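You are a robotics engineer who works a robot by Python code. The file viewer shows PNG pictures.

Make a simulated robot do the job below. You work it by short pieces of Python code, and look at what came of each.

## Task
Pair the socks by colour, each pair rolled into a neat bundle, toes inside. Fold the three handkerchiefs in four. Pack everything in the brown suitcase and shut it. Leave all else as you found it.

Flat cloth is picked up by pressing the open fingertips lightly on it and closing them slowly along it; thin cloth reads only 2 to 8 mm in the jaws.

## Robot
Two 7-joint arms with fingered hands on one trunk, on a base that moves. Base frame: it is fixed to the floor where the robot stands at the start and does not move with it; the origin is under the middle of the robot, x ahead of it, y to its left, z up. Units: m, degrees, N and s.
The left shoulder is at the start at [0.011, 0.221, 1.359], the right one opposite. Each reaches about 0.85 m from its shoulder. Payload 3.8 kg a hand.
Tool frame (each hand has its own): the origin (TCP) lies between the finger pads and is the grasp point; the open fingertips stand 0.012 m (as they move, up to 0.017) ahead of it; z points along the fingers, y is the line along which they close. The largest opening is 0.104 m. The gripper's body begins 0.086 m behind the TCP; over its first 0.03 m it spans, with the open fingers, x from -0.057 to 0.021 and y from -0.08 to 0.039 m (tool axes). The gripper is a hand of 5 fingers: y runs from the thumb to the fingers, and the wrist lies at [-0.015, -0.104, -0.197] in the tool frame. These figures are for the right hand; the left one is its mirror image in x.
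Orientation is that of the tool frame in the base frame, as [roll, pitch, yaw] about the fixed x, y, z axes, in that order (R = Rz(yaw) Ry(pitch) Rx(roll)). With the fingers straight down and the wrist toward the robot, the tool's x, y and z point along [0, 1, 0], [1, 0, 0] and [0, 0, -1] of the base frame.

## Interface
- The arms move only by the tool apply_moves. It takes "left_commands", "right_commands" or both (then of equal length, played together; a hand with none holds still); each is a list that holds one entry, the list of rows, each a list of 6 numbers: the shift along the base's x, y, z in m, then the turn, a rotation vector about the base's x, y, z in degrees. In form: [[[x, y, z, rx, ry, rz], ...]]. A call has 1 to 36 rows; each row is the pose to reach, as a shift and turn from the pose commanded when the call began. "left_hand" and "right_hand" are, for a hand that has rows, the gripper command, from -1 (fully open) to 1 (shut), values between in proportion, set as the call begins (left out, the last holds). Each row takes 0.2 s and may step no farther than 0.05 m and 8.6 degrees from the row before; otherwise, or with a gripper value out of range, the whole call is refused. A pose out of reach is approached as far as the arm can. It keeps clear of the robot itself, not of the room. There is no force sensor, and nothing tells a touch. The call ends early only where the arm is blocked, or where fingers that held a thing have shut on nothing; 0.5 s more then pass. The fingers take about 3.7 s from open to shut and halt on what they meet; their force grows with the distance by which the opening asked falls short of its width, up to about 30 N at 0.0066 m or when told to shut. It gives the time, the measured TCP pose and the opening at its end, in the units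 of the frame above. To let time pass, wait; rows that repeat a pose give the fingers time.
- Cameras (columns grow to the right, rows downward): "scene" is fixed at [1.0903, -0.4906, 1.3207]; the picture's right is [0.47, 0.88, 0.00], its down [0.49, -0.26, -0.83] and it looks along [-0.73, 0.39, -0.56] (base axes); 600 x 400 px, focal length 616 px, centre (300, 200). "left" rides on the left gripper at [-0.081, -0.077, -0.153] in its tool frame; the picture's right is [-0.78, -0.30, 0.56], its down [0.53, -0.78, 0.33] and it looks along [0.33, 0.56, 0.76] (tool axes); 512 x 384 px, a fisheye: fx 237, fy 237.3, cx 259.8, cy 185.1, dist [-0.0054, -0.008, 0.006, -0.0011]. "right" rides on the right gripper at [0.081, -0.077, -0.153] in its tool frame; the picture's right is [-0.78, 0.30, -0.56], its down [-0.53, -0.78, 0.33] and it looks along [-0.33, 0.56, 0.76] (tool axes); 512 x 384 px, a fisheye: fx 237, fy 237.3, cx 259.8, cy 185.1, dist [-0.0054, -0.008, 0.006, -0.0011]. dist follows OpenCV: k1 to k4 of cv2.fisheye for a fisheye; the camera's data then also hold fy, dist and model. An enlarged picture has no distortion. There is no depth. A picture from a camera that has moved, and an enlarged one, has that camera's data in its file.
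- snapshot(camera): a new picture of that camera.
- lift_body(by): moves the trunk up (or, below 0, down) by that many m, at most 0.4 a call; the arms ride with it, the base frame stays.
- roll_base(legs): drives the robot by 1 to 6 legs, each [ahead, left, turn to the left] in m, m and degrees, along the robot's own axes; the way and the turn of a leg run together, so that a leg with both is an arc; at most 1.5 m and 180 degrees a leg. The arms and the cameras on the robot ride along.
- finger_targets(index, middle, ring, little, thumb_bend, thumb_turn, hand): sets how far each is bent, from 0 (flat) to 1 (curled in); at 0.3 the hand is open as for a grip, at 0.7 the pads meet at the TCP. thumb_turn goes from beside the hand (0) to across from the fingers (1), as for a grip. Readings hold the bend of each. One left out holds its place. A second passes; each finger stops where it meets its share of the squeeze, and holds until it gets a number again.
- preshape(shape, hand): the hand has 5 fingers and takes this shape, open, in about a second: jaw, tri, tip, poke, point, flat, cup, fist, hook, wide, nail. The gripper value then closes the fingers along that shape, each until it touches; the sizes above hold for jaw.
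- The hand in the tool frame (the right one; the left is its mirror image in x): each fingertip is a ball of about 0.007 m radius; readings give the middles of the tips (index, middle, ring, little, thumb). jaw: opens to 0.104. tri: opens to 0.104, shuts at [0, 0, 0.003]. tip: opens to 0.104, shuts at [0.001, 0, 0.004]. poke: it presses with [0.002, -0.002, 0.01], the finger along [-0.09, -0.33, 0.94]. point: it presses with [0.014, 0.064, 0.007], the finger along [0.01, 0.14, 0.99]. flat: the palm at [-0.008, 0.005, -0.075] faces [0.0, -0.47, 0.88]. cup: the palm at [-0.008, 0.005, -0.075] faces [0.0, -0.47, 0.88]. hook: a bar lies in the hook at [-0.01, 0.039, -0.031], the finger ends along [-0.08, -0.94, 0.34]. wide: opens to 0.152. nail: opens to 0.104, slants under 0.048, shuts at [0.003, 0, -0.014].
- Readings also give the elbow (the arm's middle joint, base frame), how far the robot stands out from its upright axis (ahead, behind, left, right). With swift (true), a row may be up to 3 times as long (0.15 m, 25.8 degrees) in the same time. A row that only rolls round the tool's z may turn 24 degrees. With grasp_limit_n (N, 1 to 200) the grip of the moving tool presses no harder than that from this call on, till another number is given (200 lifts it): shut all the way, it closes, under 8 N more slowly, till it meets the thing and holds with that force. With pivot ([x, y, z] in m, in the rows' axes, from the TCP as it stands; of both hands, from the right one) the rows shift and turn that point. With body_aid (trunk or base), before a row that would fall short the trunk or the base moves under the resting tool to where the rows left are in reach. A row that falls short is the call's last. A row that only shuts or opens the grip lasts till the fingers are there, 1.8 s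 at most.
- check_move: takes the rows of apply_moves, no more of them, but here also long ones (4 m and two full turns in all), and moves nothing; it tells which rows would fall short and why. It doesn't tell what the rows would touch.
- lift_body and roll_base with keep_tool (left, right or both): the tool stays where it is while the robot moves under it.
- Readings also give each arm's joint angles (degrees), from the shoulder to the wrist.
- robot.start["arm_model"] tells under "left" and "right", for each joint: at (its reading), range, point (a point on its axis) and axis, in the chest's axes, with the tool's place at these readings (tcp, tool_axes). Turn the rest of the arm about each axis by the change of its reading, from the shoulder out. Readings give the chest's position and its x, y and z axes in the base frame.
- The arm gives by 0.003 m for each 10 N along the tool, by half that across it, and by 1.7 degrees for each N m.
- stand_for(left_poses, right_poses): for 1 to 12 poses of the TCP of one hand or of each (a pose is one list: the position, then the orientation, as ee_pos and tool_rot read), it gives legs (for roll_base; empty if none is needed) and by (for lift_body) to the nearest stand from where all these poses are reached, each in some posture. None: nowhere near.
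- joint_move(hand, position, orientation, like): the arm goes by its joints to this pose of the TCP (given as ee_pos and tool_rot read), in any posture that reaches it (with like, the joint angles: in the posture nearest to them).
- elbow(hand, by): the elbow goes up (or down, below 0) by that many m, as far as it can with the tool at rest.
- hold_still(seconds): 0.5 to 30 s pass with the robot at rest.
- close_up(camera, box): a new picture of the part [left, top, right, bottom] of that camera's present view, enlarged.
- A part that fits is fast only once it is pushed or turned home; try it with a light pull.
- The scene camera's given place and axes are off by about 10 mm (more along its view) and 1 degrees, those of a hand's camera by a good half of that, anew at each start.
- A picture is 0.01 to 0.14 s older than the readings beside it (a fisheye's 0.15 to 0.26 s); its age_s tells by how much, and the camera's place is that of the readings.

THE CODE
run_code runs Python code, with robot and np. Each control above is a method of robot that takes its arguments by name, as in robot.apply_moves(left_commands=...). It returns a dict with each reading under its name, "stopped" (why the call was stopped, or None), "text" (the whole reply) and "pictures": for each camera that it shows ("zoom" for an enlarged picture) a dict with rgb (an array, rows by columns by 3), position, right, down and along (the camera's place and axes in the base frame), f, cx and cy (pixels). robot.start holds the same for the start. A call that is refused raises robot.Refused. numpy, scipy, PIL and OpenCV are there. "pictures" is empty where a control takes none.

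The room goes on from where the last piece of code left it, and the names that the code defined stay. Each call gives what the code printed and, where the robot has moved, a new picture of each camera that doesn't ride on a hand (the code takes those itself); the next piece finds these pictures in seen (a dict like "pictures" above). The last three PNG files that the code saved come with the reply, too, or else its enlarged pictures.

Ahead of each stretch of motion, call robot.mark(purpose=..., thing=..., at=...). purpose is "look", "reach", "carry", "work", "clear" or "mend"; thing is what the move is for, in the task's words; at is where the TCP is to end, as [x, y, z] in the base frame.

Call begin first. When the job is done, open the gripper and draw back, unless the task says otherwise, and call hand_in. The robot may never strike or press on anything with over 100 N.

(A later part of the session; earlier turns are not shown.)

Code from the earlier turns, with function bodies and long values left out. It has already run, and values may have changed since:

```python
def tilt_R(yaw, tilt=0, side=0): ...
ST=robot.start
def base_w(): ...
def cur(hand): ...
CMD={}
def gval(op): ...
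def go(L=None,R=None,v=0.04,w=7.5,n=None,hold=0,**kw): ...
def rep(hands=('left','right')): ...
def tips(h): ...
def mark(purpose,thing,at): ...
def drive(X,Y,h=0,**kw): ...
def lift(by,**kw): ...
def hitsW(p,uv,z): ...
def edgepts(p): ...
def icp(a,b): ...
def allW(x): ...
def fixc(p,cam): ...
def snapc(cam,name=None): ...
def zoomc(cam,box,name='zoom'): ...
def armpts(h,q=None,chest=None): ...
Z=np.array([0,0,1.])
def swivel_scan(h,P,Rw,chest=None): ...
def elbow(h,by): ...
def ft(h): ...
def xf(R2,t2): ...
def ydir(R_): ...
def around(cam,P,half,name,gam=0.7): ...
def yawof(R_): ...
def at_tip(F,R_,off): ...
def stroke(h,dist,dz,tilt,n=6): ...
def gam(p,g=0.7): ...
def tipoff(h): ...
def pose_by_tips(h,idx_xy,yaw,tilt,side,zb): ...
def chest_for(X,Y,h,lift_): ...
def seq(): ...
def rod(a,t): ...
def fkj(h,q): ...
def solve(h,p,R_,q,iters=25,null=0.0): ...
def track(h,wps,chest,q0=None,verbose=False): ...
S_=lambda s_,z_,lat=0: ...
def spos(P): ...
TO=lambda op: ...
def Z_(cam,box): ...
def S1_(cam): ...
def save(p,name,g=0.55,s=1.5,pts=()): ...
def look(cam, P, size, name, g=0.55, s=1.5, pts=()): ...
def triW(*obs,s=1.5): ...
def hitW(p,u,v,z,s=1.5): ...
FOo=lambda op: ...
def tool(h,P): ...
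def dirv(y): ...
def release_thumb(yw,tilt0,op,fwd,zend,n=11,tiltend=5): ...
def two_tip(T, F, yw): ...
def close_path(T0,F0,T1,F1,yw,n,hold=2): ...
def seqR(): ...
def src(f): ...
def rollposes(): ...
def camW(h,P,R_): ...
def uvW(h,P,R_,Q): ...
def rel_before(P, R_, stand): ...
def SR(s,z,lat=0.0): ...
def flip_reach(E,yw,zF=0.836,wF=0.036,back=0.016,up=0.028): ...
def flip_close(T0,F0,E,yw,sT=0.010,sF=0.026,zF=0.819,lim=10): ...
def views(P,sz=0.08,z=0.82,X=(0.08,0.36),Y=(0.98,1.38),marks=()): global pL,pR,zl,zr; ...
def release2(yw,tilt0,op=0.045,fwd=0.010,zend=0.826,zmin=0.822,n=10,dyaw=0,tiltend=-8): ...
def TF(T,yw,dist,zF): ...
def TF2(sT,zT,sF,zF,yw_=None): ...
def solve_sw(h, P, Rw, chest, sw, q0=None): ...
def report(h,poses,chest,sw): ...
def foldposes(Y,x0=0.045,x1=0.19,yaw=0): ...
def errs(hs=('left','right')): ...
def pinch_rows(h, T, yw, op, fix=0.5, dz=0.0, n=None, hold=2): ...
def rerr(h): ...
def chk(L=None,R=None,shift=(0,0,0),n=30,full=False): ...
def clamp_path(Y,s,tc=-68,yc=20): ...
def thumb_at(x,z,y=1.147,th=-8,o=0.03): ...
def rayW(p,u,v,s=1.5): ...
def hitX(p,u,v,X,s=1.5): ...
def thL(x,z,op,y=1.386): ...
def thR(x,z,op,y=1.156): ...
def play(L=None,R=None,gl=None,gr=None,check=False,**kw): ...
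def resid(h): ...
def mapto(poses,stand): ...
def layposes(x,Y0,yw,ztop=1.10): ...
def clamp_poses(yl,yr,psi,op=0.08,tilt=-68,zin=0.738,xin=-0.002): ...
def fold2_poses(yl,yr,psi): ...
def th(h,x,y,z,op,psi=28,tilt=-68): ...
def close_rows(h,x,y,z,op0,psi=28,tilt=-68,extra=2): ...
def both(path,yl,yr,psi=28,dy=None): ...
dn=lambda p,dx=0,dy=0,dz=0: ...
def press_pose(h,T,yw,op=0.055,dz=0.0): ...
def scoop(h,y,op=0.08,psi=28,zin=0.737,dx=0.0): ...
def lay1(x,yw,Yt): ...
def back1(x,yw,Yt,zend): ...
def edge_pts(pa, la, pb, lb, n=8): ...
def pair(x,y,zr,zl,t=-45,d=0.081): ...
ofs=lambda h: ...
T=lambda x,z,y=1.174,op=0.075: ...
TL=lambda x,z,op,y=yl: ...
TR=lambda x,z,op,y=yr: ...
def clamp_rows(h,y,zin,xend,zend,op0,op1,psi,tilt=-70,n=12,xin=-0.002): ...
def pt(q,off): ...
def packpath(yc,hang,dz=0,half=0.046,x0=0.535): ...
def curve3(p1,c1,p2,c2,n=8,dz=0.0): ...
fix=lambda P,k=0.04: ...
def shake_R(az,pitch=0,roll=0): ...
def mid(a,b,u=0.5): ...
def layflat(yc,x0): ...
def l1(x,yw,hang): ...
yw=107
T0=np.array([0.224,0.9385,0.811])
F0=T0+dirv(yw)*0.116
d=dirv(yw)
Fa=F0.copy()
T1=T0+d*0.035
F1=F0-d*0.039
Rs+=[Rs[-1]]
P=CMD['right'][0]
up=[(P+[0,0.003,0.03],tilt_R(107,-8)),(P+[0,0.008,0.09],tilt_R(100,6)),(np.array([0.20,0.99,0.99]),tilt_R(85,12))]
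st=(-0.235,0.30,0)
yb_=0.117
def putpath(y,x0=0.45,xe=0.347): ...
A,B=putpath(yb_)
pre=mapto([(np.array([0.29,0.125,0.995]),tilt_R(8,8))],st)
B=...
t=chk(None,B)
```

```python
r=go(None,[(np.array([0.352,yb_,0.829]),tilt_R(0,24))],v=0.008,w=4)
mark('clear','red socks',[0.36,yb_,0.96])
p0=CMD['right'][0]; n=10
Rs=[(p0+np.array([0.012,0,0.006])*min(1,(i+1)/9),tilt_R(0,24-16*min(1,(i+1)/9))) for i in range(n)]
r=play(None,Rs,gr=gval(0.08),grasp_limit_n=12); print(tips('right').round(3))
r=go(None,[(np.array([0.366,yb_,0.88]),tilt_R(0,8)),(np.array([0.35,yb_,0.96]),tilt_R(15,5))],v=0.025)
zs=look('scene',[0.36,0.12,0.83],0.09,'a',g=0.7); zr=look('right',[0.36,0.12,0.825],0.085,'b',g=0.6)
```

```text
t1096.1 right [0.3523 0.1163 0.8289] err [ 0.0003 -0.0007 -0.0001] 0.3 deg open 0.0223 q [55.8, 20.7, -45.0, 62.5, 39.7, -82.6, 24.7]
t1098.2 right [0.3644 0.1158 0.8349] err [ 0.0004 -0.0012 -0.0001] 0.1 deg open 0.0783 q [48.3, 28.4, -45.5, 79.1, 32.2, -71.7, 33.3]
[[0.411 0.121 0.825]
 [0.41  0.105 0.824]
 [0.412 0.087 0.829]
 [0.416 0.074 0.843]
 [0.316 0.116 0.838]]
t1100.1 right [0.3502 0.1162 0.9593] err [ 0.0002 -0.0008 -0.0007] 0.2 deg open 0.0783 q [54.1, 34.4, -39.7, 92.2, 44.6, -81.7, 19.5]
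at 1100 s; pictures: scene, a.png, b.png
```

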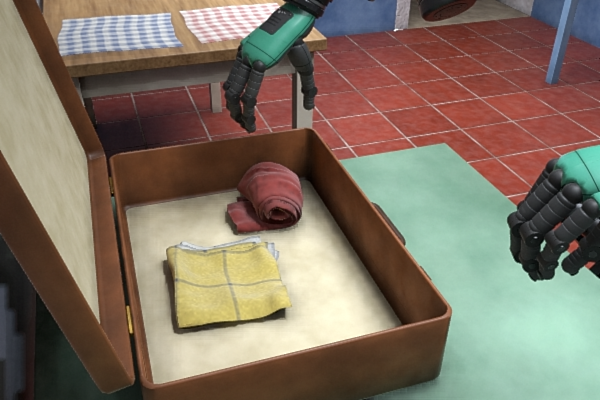

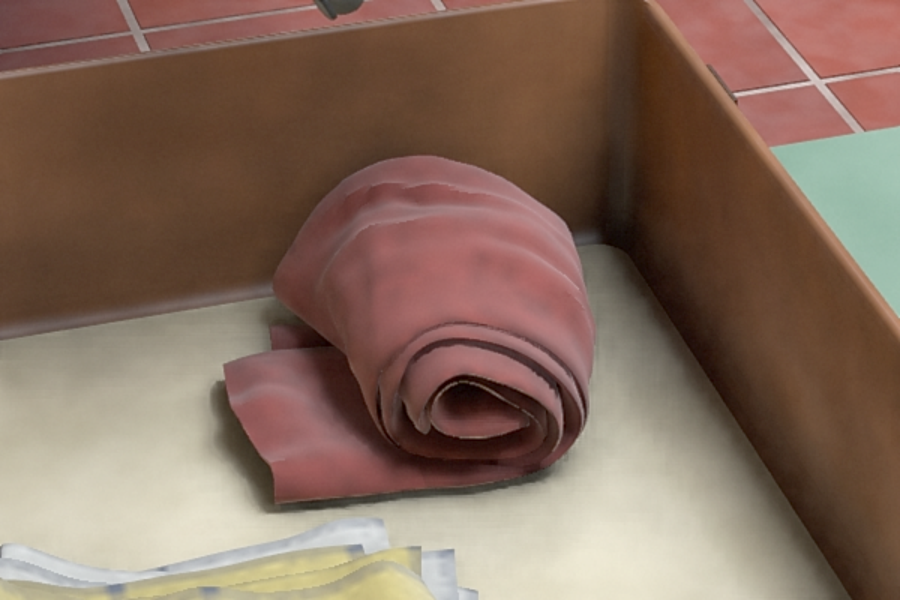

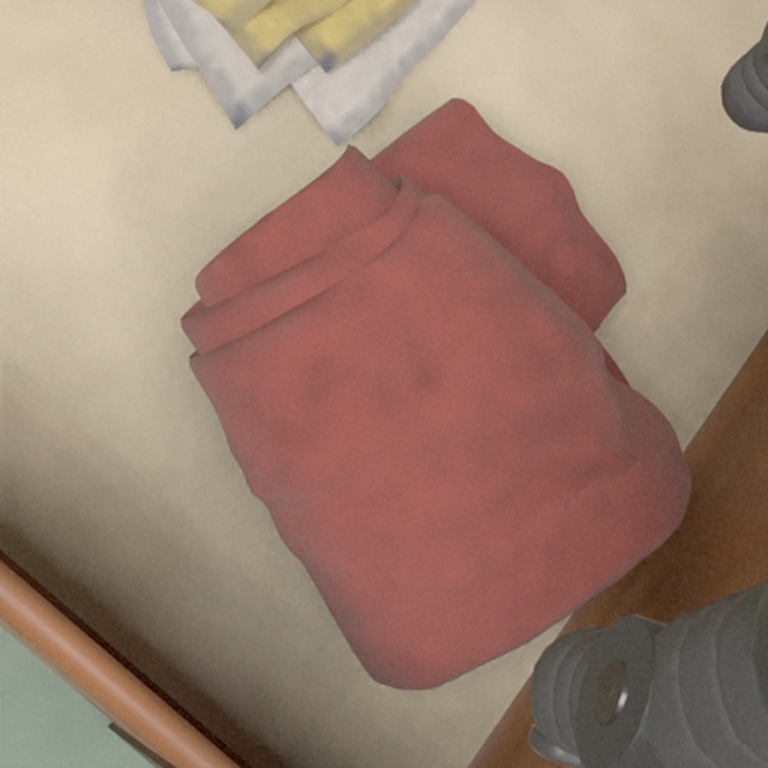

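```python
st=(-0.30,0.93,0)
yw=84; T0=np.array([0.220,0.8225,0.811]); F0=T0+dirv(yw)*0.116; F0[2]=0.822
g0=two_tip(T0,F0,yw)[0]
pre=mapto([dn(g0,0,0,0.15)],st)
t=chk(None,pre+mapto([g0],st)); print(t)
if t.startswith('every'):
    mark('reach','dark socks',g0[0])
    r=go(None,pre,v=0.035,w=7.5,gr=-1)
    r=drive(*st)
    t=chk(None,[dn(g0,0,0,0.045),g0]); print(t)
    if t.startswith('every'):
        r=go(None,[dn(g0,0,0,0.045)],v=0.035); r=go(None,[g0],v=0.014)
    print(tips('right').round(3))
    zr=look('right',[0.225,0.88,0.82],0.085,'a',g=0.5); zl=look('left',[0.225,0.88,0.82],0.095,'b',g=0.5)
```

```text
every row is in reach
t1102.8 right [0.2933 0.2362 0.9697] err [-0.0001 -0.0004 -0.0003] 0.3 deg open 0.0957 q [56.2, 26.4, -40.3, 84.4, 81.3, -81.5, -45.7]
base [-0.2982  0.9164 -0.8   ]
t1106.9 left [0.1616 1.147  0.9901] err [0. 0. 0.] 0.0 deg open 0.0212 q [95.7, 86.1, -99.6, 131.6, 56.7, -40.6, 37.7]
t1106.9 right [0.229  0.8654 0.9699] err [0. 0. 0.] 0.0 deg open 0.0957 q [56.3, 26.3, -40.3, 84.1, 81.3, -81.6, -45.6]
every row is in reach
t1108.4 right [0.2265 0.8777 0.8643] err [ 0.0005 -0.0021 -0.0007] 0.2 deg open 0.0957 q [48.5, 23.3, -43.4, 77.4, 77.6, -72.8, -54.6]
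t1110.0 right [0.2268 0.8783 0.8196] err [ 0.0007 -0.0016 -0.0004] 0.2 deg open 0.0957 q [46.1, 21.5, -44.2, 72.1, 76.9, -69.2, -59.8]
[[0.227 0.937 0.822]
 [0.244 0.936 0.821]
 [0.261 0.935 0.826]
 [0.275 0.926 0.843]
 [0.22  0.819 0.813]]
at 1110 s; pictures: scene, a.png, b.png
```

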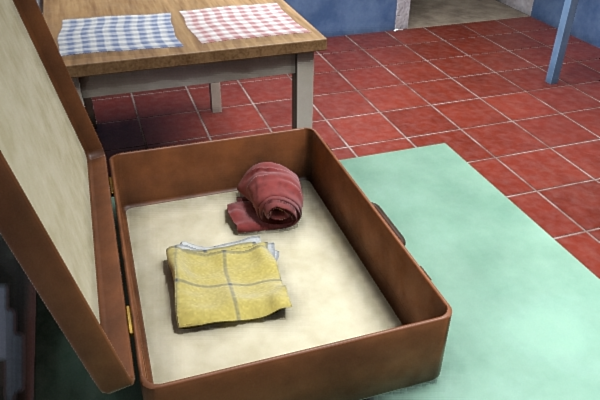

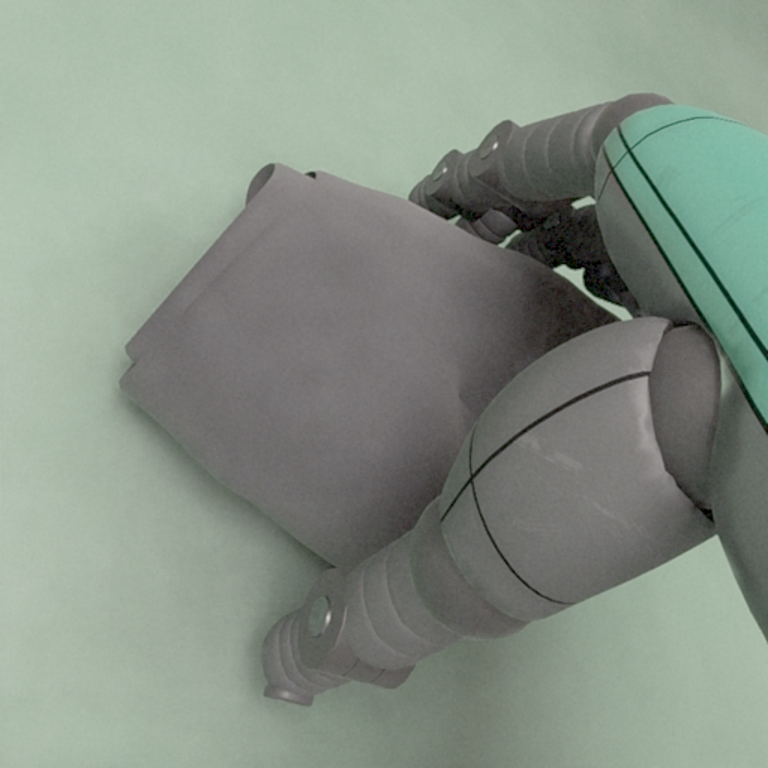

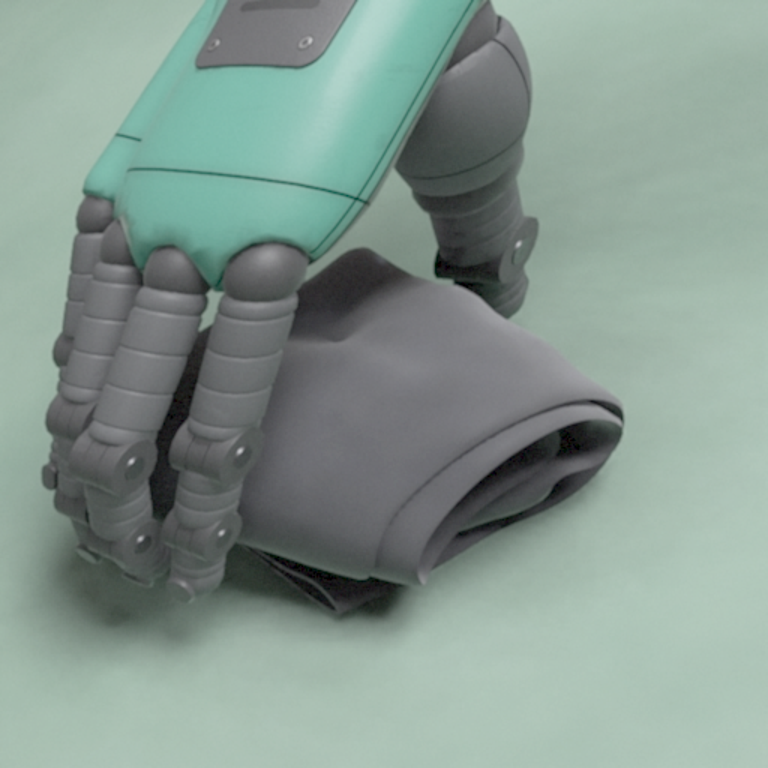

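```python
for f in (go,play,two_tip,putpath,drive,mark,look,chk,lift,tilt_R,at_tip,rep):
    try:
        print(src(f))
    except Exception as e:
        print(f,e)
print(T0,F0,yw)
rep()
```

```text
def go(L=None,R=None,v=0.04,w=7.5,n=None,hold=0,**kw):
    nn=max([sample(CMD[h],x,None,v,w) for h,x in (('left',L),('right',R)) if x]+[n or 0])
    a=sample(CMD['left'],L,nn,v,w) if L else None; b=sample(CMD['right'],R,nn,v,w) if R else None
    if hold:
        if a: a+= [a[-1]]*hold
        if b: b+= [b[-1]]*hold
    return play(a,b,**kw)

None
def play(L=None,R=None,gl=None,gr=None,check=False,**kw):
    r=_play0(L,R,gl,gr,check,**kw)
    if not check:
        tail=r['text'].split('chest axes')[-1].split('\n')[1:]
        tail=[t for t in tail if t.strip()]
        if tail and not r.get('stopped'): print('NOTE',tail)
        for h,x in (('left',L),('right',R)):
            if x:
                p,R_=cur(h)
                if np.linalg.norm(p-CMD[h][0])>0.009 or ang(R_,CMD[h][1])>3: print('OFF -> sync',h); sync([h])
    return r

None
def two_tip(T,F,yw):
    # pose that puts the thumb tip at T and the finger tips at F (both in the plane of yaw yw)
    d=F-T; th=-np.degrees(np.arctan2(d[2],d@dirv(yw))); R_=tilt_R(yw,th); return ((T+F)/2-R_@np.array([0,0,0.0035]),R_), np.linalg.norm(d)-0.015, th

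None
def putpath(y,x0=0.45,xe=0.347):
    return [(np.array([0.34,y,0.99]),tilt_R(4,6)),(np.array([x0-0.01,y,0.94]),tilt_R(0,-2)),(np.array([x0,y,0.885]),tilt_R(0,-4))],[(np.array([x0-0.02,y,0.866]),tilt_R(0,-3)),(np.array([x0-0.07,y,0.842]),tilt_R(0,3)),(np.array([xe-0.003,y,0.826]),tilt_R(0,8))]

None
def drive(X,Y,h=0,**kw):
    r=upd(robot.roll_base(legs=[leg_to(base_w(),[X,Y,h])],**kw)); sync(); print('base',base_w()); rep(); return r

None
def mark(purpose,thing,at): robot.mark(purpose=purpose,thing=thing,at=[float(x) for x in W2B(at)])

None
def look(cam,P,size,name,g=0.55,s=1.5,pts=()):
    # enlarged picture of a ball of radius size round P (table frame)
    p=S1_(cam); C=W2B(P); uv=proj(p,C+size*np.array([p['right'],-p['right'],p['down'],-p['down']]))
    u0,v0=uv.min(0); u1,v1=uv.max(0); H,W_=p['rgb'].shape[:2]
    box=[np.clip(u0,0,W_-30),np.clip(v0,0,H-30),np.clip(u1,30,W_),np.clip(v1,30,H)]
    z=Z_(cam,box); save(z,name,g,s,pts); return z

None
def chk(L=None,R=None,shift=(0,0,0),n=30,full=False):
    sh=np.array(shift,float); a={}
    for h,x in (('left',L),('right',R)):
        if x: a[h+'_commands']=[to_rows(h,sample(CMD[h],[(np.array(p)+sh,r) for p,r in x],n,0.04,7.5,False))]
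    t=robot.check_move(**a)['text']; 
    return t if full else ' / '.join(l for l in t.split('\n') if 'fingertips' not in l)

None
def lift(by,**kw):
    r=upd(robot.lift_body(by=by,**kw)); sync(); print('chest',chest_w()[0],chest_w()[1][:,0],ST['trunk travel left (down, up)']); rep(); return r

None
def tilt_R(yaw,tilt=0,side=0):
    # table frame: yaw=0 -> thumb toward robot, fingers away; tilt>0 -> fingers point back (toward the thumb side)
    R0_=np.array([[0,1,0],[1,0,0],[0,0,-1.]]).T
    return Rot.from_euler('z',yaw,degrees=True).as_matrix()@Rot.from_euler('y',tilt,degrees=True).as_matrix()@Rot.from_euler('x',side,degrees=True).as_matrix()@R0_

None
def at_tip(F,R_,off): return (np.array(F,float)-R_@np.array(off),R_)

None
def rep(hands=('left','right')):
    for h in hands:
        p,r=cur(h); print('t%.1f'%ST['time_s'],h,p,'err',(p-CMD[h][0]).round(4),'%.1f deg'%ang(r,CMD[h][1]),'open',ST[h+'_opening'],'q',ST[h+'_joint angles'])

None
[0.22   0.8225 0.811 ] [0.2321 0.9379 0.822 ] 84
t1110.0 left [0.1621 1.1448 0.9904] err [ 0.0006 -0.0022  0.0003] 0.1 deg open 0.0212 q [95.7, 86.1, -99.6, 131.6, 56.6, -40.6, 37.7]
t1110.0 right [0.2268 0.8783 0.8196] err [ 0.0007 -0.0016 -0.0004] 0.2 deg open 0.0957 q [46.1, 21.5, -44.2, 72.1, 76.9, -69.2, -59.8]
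at 1110 s; pictures: none, as the robot has not moved
```

```python
mark('reach','dark socks',(0.227,0.876,0.82))
d=dirv(yw)
T1=T0+0.035*d; T1[2]=0.8105
F1=F0-0.039*d; F1[2]=0.824
Rs=[two_tip(T0+(T1-T0)*s,F0+(F1-F0)*s,yw)[0] for s in np.linspace(0,1,15)[1:]]
print(two_tip(T1,F1,yw))
r=play(None,Rs,gr=gval(0.027),grasp_limit_n=8)
rep(['right'])
look('right',np.array([0.227,0.876,0.82]),0.11,'a.png')
look('left',np.array([0.227,0.876,0.83]),0.12,'b.png')
```

```text
((array([0.2257, 0.8771, 0.8206]), array([[-0.9945,  0.0995,  0.032 ],
       [ 0.1045,  0.9468,  0.3043],
       [ 0.    ,  0.306 , -0.952 ]])), np.float64(0.02911632350955813), np.float64(-17.818888914522766))
t1114.4 right [0.2265 0.8757 0.8208] err [ 0.0007 -0.0015  0.0002] 0.3 deg open 0.0209 q [40.9, 21.9, -37.1, 70.1, 87.2, -67.3, -71.3]
t1114.4 right [0.2265 0.8757 0.8208] err [ 0.0007 -0.0015  0.0002] 0.3 deg open 0.0209 q [40.9, 21.9, -37.1, 70.1, 87.2, -67.3, -71.3]
at 1115 s; pictures: scene, a.png.png, b.png.png
```

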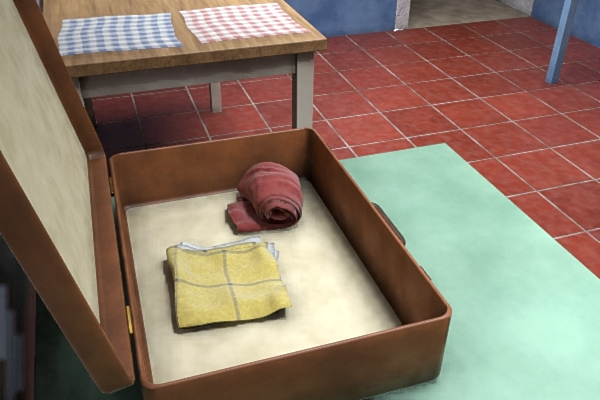

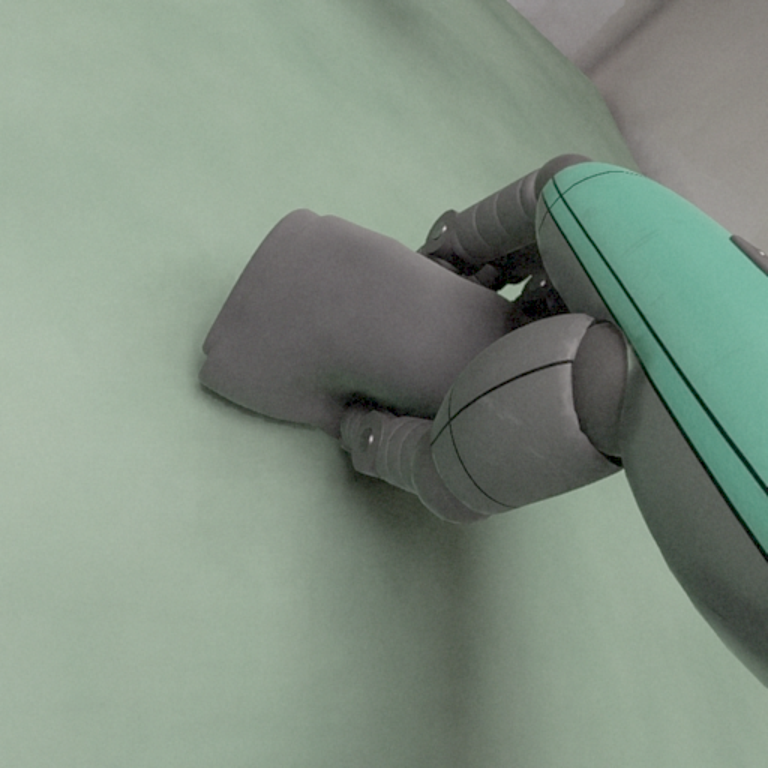

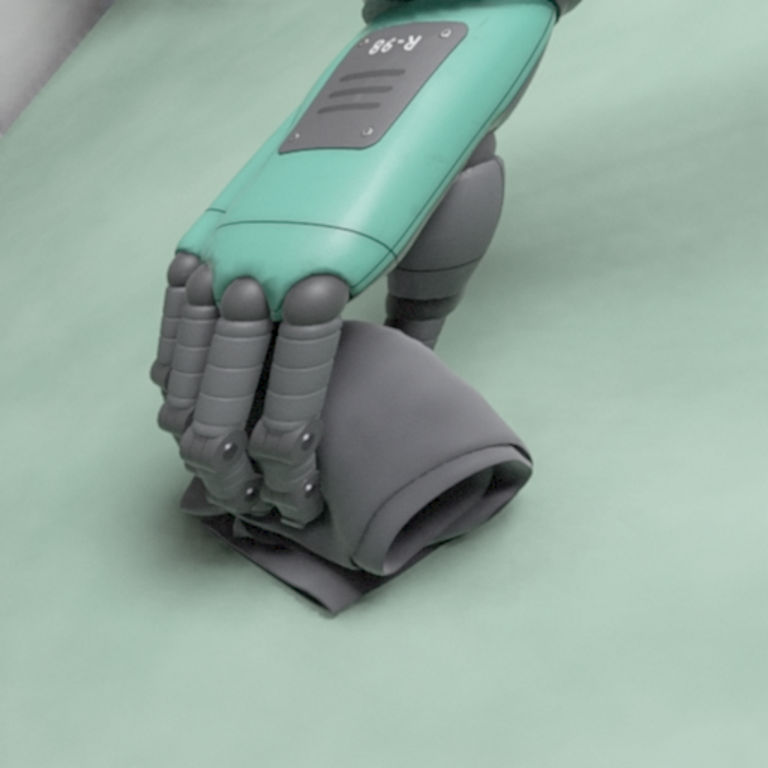

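```python
mark('carry','dark socks',(0.343,0.39,0.827))
p,R_=CMD['right']
path=[(p+np.array([0,0,0.04]),tilt_R(84,-10)),(np.array([0.215,0.86,0.93]),tilt_R(70,4)),(np.array([0.20,0.80,0.99]),tilt_R(40,10)),(np.array([0.19,0.75,0.99]),tilt_R(8,12))]
print(chk(None,path))
r=go(None,path[:2],v=0.02,w=5)
look('left',cur('right')[0]-np.array([0,0,0.01]),0.12,'b')
look('right',cur('right')[0],0.11,'a')
```

```text
every row is in reach
t1116.8 right [0.2162 0.8581 0.9296] err [ 0.0012 -0.0019 -0.0004] 0.4 deg open 0.0206 q [53.4, 28.5, -45.3, 91.6, 68.0, -79.0, -27.0]
at 1117 s; pictures: scene, b.png, a.png
```

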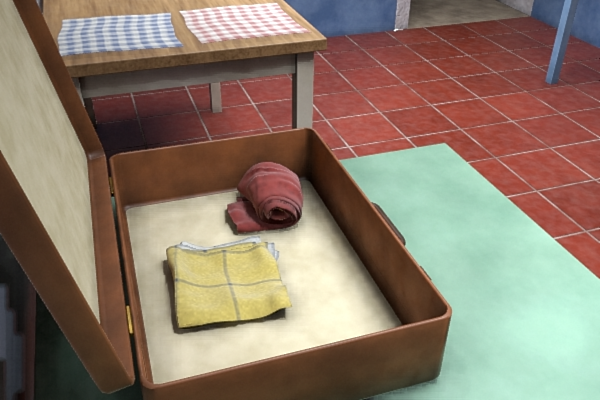

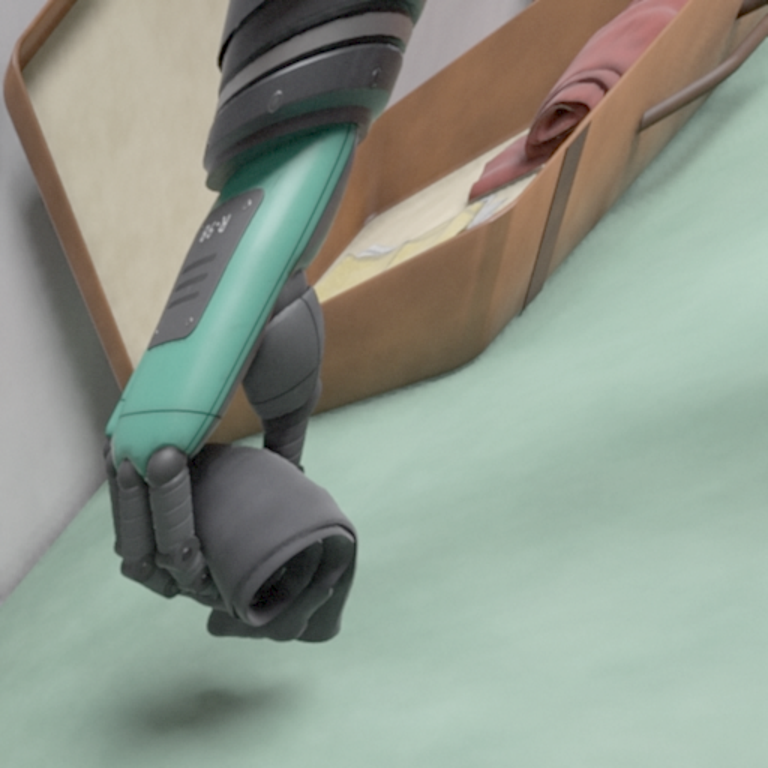

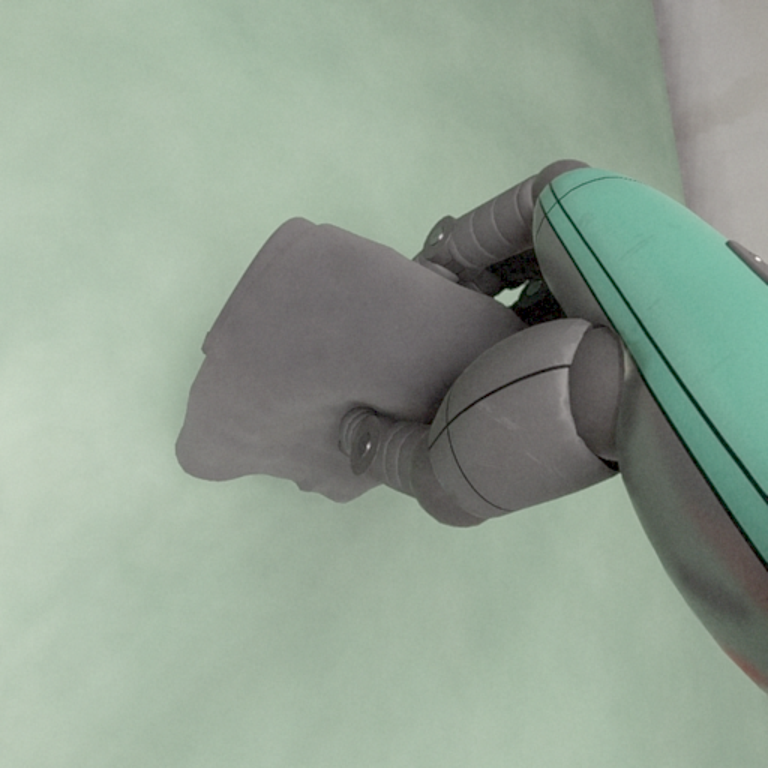

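```python
r=go(None,path[2:],v=0.03,w=6)
print(base_w())
drive(-0.235,0.60,0)
y=0.39
A,B=putpath(y)
print(chk(None,A+B))
look('right',np.array([0.40,0.39,0.83]),0.2,'a')
look('left',cur('right')[0]-np.array([0,0,0.01]),0.12,'b')
```

```text
t1120.0 right [0.1915 0.7483 0.9897] err [ 0.0015 -0.0017 -0.0003] 0.3 deg open 0.0206 q [51.6, 40.9, -38.2, 111.3, 49.0, -97.7, 35.6]
[-0.2981  0.916  -0.8   ]
base [-0.2314  0.6025  0.3   ]
t1122.6 left [0.2237 0.8344 0.9904] err [0. 0. 0.] 0.0 deg open 0.0212 q [95.7, 86.1, -99.5, 131.6, 56.7, -40.6, 37.7]
t1122.6 right [0.2596 0.4385 0.9892] err [0. 0. 0.] 0.0 deg open 0.0206 q [51.5, 40.9, -38.3, 111.4, 48.8, -97.9, 36.1]
every row is in reach
at 1123 s; pictures: scene, a.png, b.png
```

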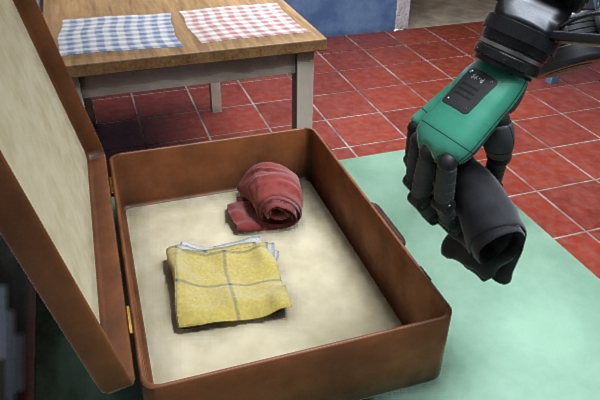

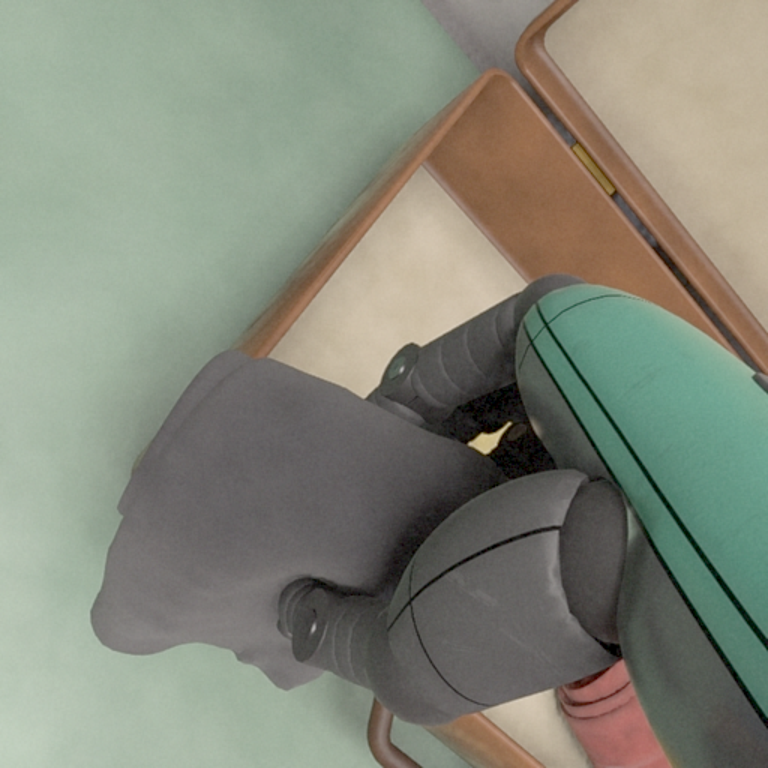

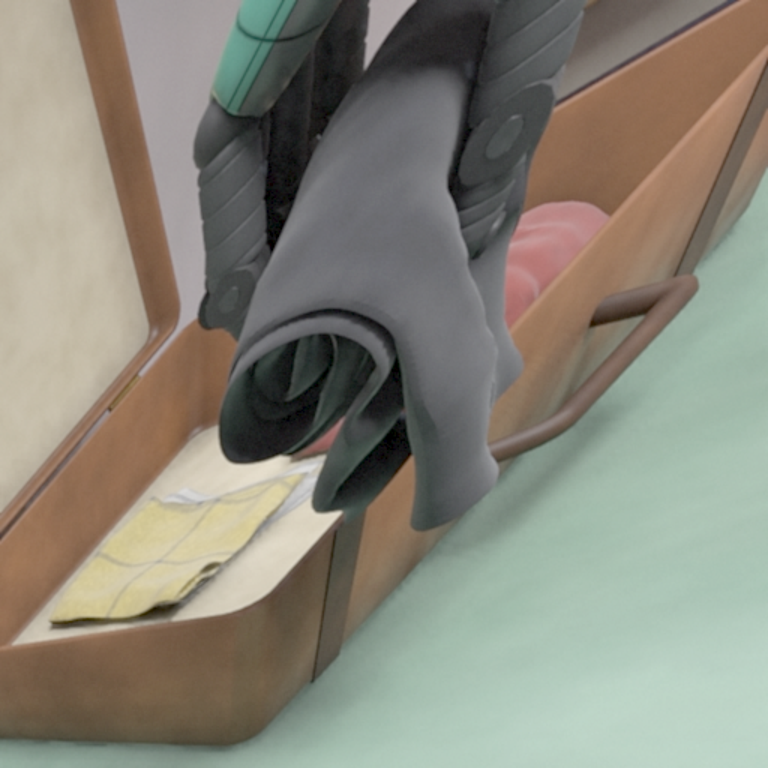

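```python
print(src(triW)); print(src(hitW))
zs=look('scene',cur('right')[0]-np.array([0,0,0.01]),0.09,'c')
zl=look('left',cur('right')[0]-np.array([0,0,0.01]),0.12,'b')
zr=look('right',np.array([0.40,0.39,0.83]),0.2,'a')
print(cur('right')[0],tips('right'))
```

```text
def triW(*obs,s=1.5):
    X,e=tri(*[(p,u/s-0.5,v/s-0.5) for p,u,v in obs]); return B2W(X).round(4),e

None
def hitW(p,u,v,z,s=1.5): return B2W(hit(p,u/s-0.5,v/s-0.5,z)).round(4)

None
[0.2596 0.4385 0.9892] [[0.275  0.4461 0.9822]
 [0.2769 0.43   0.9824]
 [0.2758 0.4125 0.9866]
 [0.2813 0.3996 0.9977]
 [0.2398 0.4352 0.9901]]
at 1123 s; pictures: c.png, b.png, a.png
```

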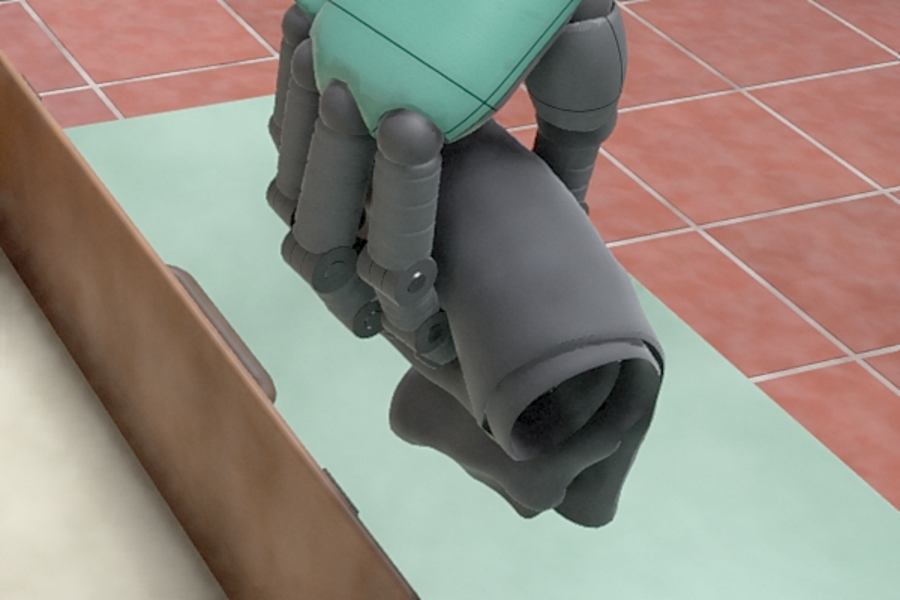

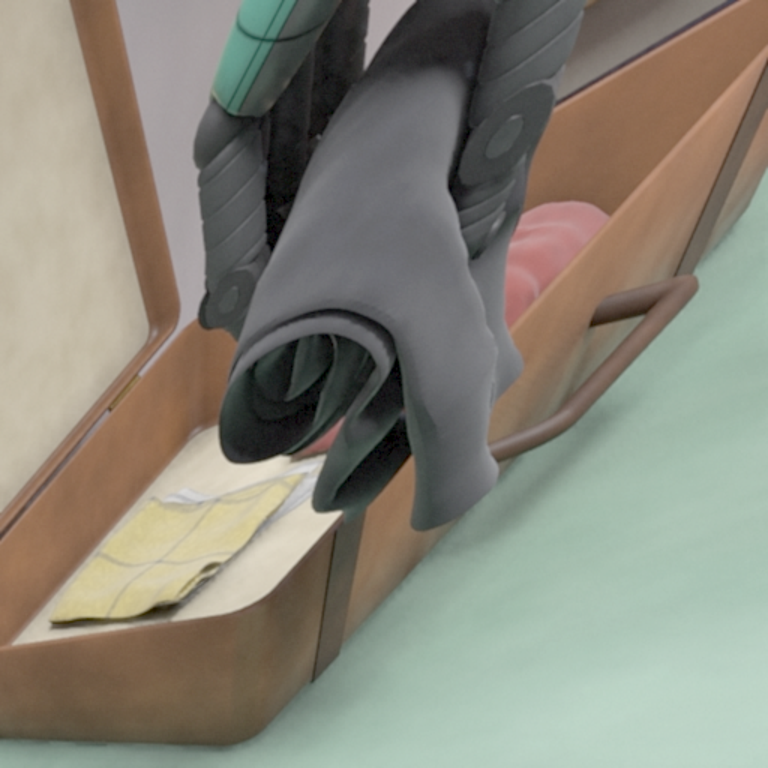

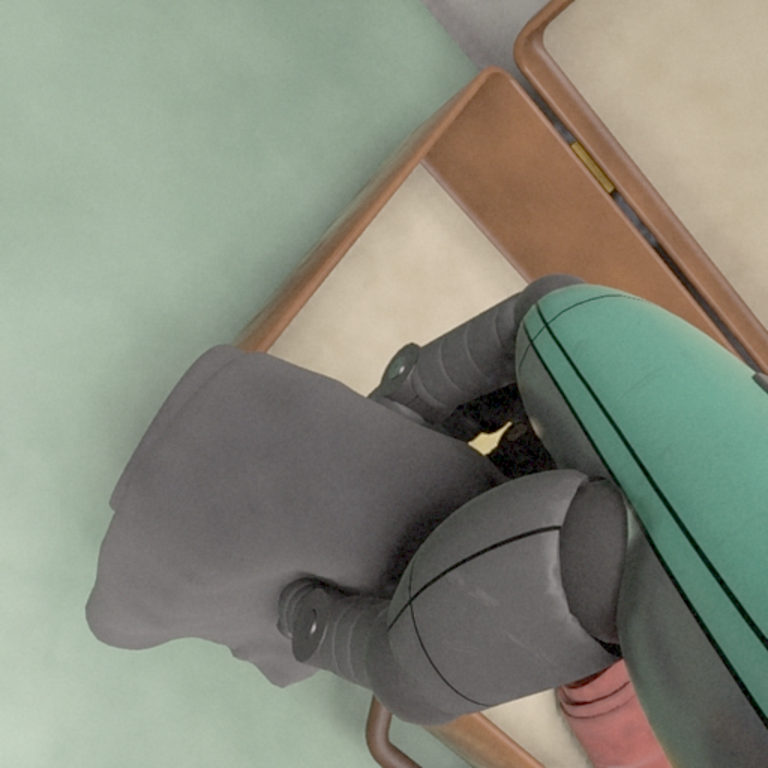

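```python
print(triW((zs,595,525),(zl,420,528)))
print(triW((zl,420,528),(zr,100,640)))
print(triW((zs,610,345),(zl,330,318)))
print(triW((zl,330,318),(zr,175,395)))
print(triW((zs,520,458),(zl,235,460)))
```

```text
(array([0.2215, 0.4676, 0.9091]), array([0.0035, 0.0035]))
(array([0.2142, 0.4567, 0.9093]), array([0.009, 0.009]))
(array([0.2507, 0.4889, 1.001 ]), array([0.0037, 0.0037]))
(array([0.2504, 0.4958, 1.0079]), array([0.0048, 0.0048]))
(array([0.276 , 0.4924, 0.97  ]), array([0.0034, 0.0034]))
at 1123 s; pictures: none, as the robot has not moved
```

```python
y=0.396
A,B=putpath(y)
r=go(None,A,v=0.03,w=5)
look('scene',np.array([0.40,0.39,0.85]),0.14,'c')
look('right',np.array([0.42,0.41,0.83]),0.16,'a')
```

```text
t1125.8 right [0.4499 0.3962 0.8861] err [-0.0001  0.0002  0.0011] 0.1 deg open 0.0206 q [54.6, 27.1, -42.2, 69.3, 29.7, -60.9, 27.4]
at 1126 s; pictures: scene, c.png, a.png
```

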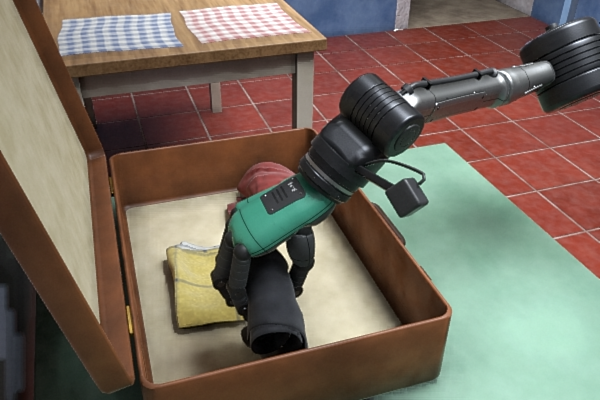

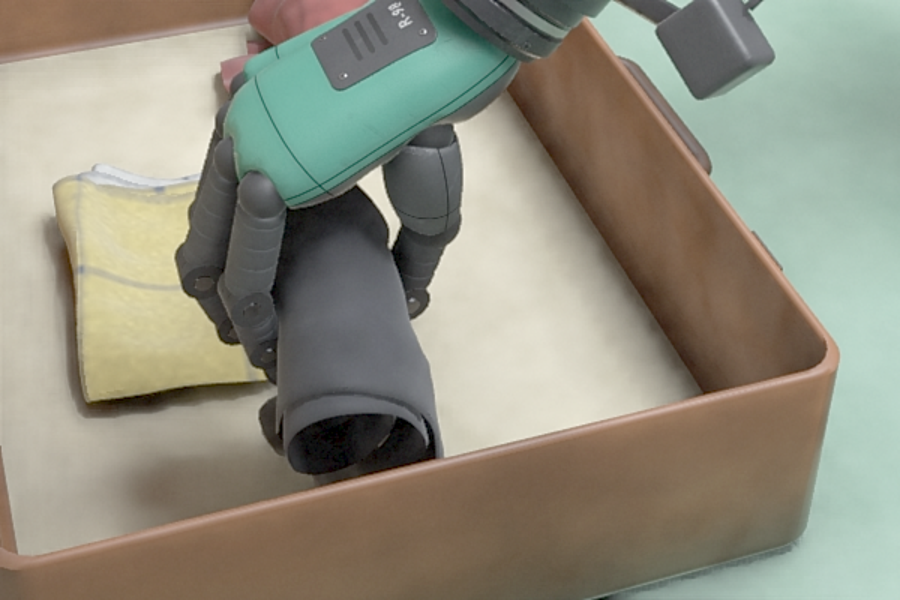

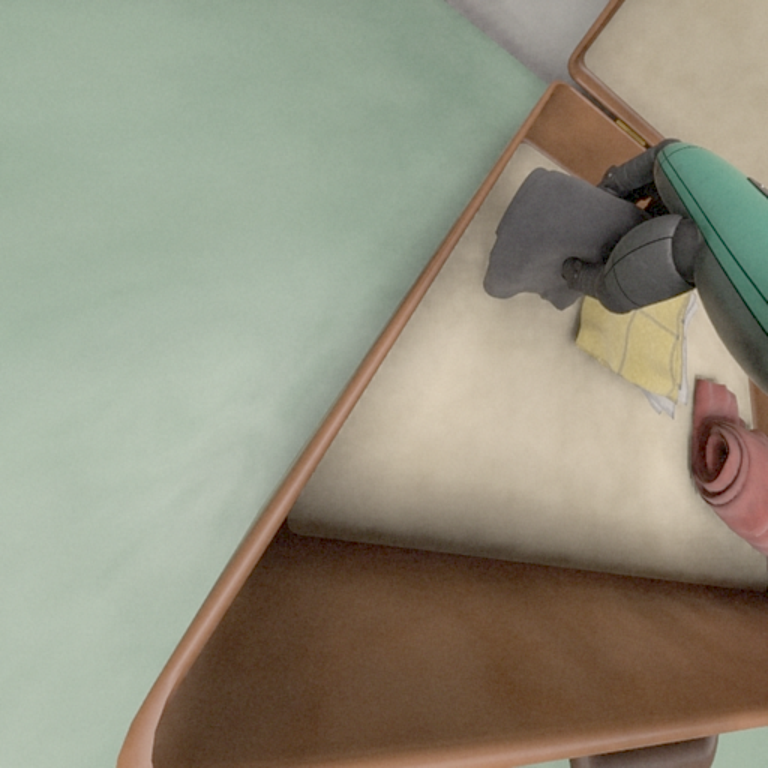

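```python
Bp=[(np.array([0.418,y,0.872]),tilt_R(0,-3)),(np.array([0.372,y,0.846]),tilt_R(0,3)),(np.array([0.343,y,0.827]),tilt_R(0,9))]
print(chk(None,Bp))
r=go(None,Bp,v=0.012,w=4)
look('scene',np.array([0.36,0.39,0.85]),0.12,'c')
look('right',np.array([0.35,0.41,0.83]),0.11,'a')
```

```text
every row is in reach
t1128.7 right [0.3422 0.3958 0.8279] err [-0.0008 -0.0002  0.0009] 0.2 deg open 0.0206 q [43.7, 35.5, -43.2, 85.8, 34.7, -71.9, 32.9]
at 1129 s; pictures: scene, c.png, a.png
```

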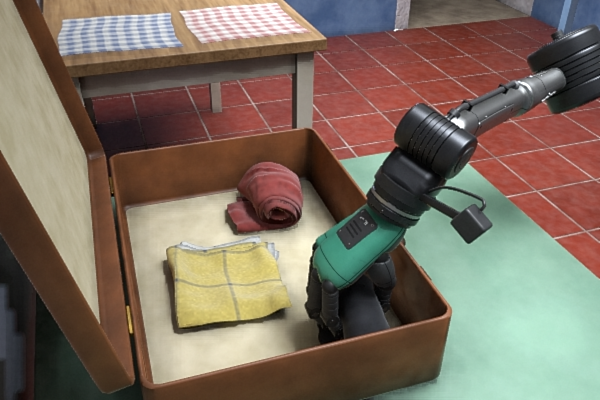

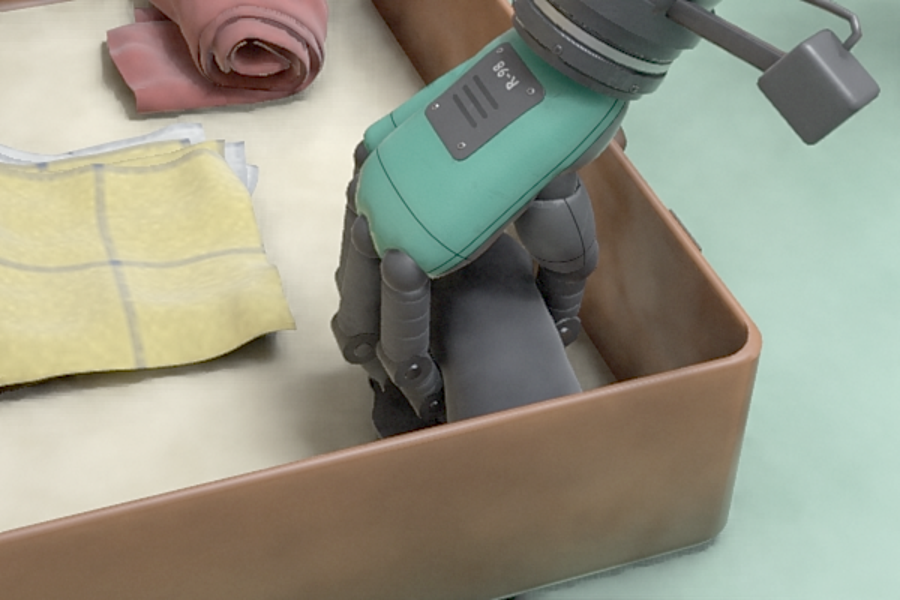

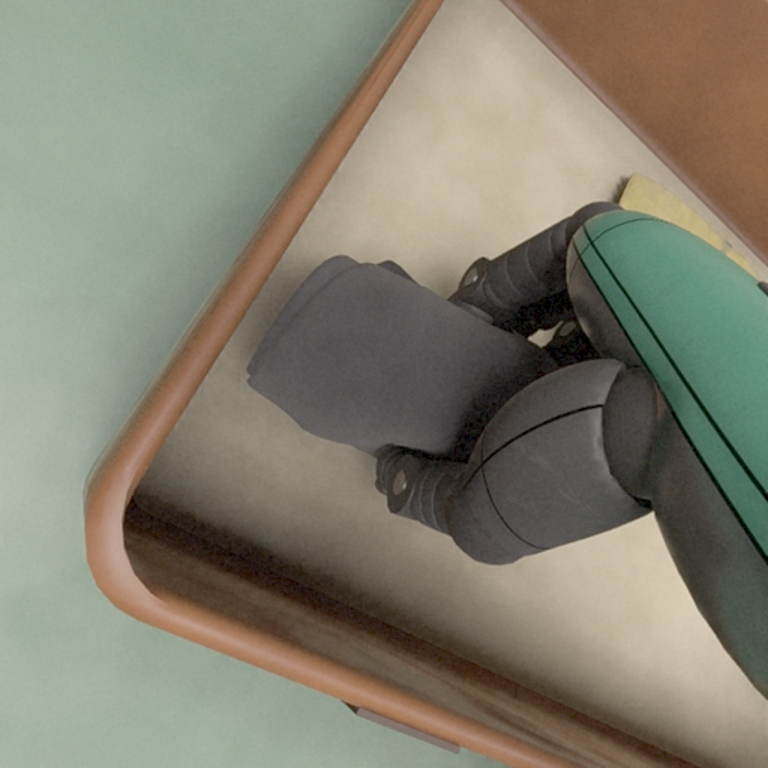

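```python
r=go(None,[(np.array([0.352,y,0.829]),tilt_R(0,24))],v=0.006,w=4)
mark('clear','dark socks',(0.33,y,0.99))
r=go(None,[(np.array([0.364,y,0.835]),tilt_R(0,8))],n=12,gr=gval(0.08))
look('right',np.array([0.35,0.41,0.83]),0.11,'a')
look('scene',np.array([0.36,0.39,0.85]),0.12,'c')
```

```text
t1130.3 right [0.3513 0.3971 0.8295] err [-0.0007  0.0011  0.0005] 0.3 deg open 0.0203 q [54.6, 26.2, -44.4, 65.6, 42.4, -82.5, 23.3]
t1133.0 right [0.3637 0.3958 0.8362] err [-0.0003 -0.0002  0.0012] 0.4 deg open 0.0803 q [46.4, 33.1, -43.0, 81.2, 34.5, -71.2, 30.7]
at 1133 s; pictures: scene, a.png, c.png
```

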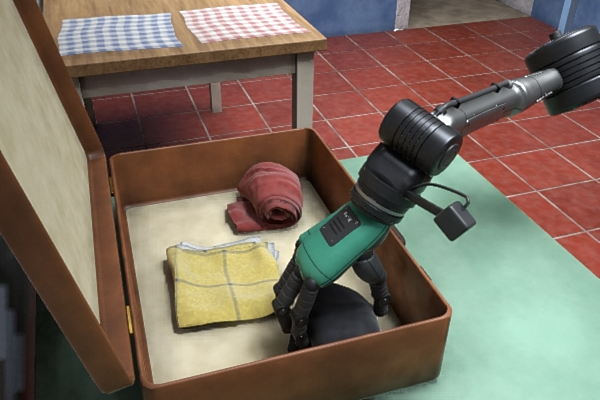

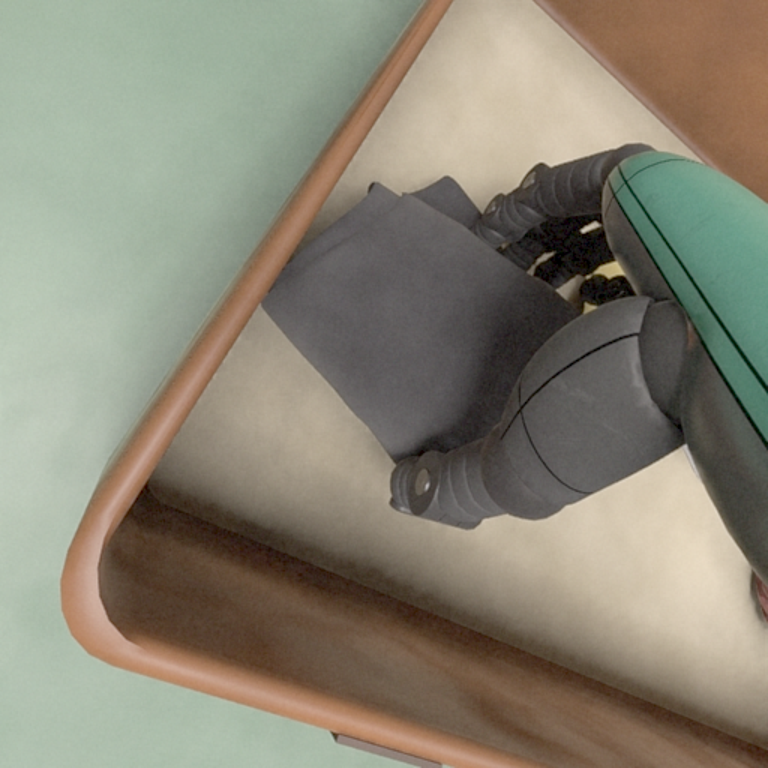

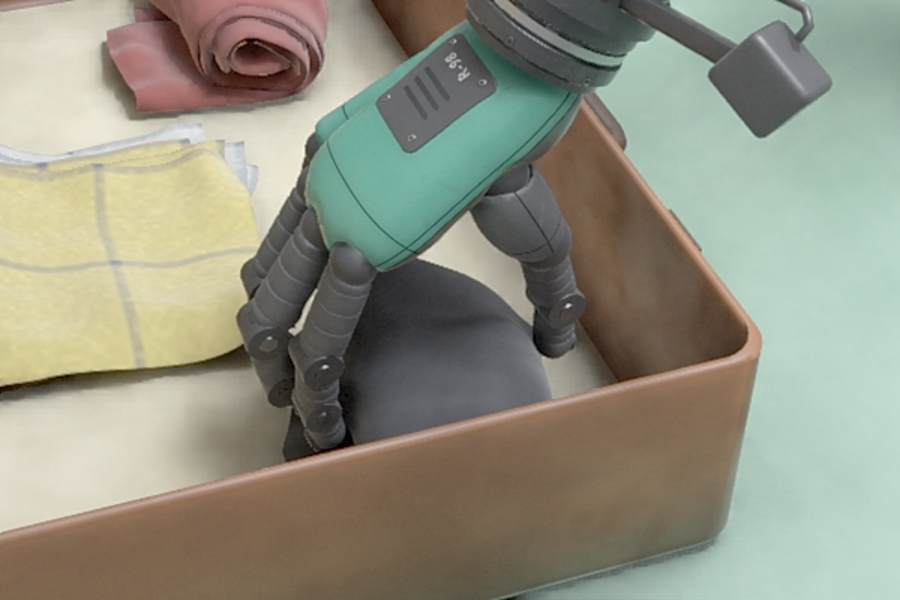

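```python
r=go(None,[(np.array([0.366,y-0.002,0.87]),tilt_R(0,6)),(np.array([0.36,y-0.005,0.93]),tilt_R(0,2)),(np.array([0.30,y-0.01,0.98]),tilt_R(8,-6))],v=0.025,w=4)
look('right',np.array([0.36,0.40,0.83]),0.09,'a')
look('scene',np.array([0.36,0.39,0.85]),0.10,'c')
```

```text
t1135.4 right [0.3    0.3861 0.9811] err [-0.      0.0001  0.0011] 0.3 deg open 0.0803 q [39.5, 52.7, -32.0, 116.4, 41.4, -74.4, 34.3]
at 1135 s; pictures: scene, a.png, c.png
```

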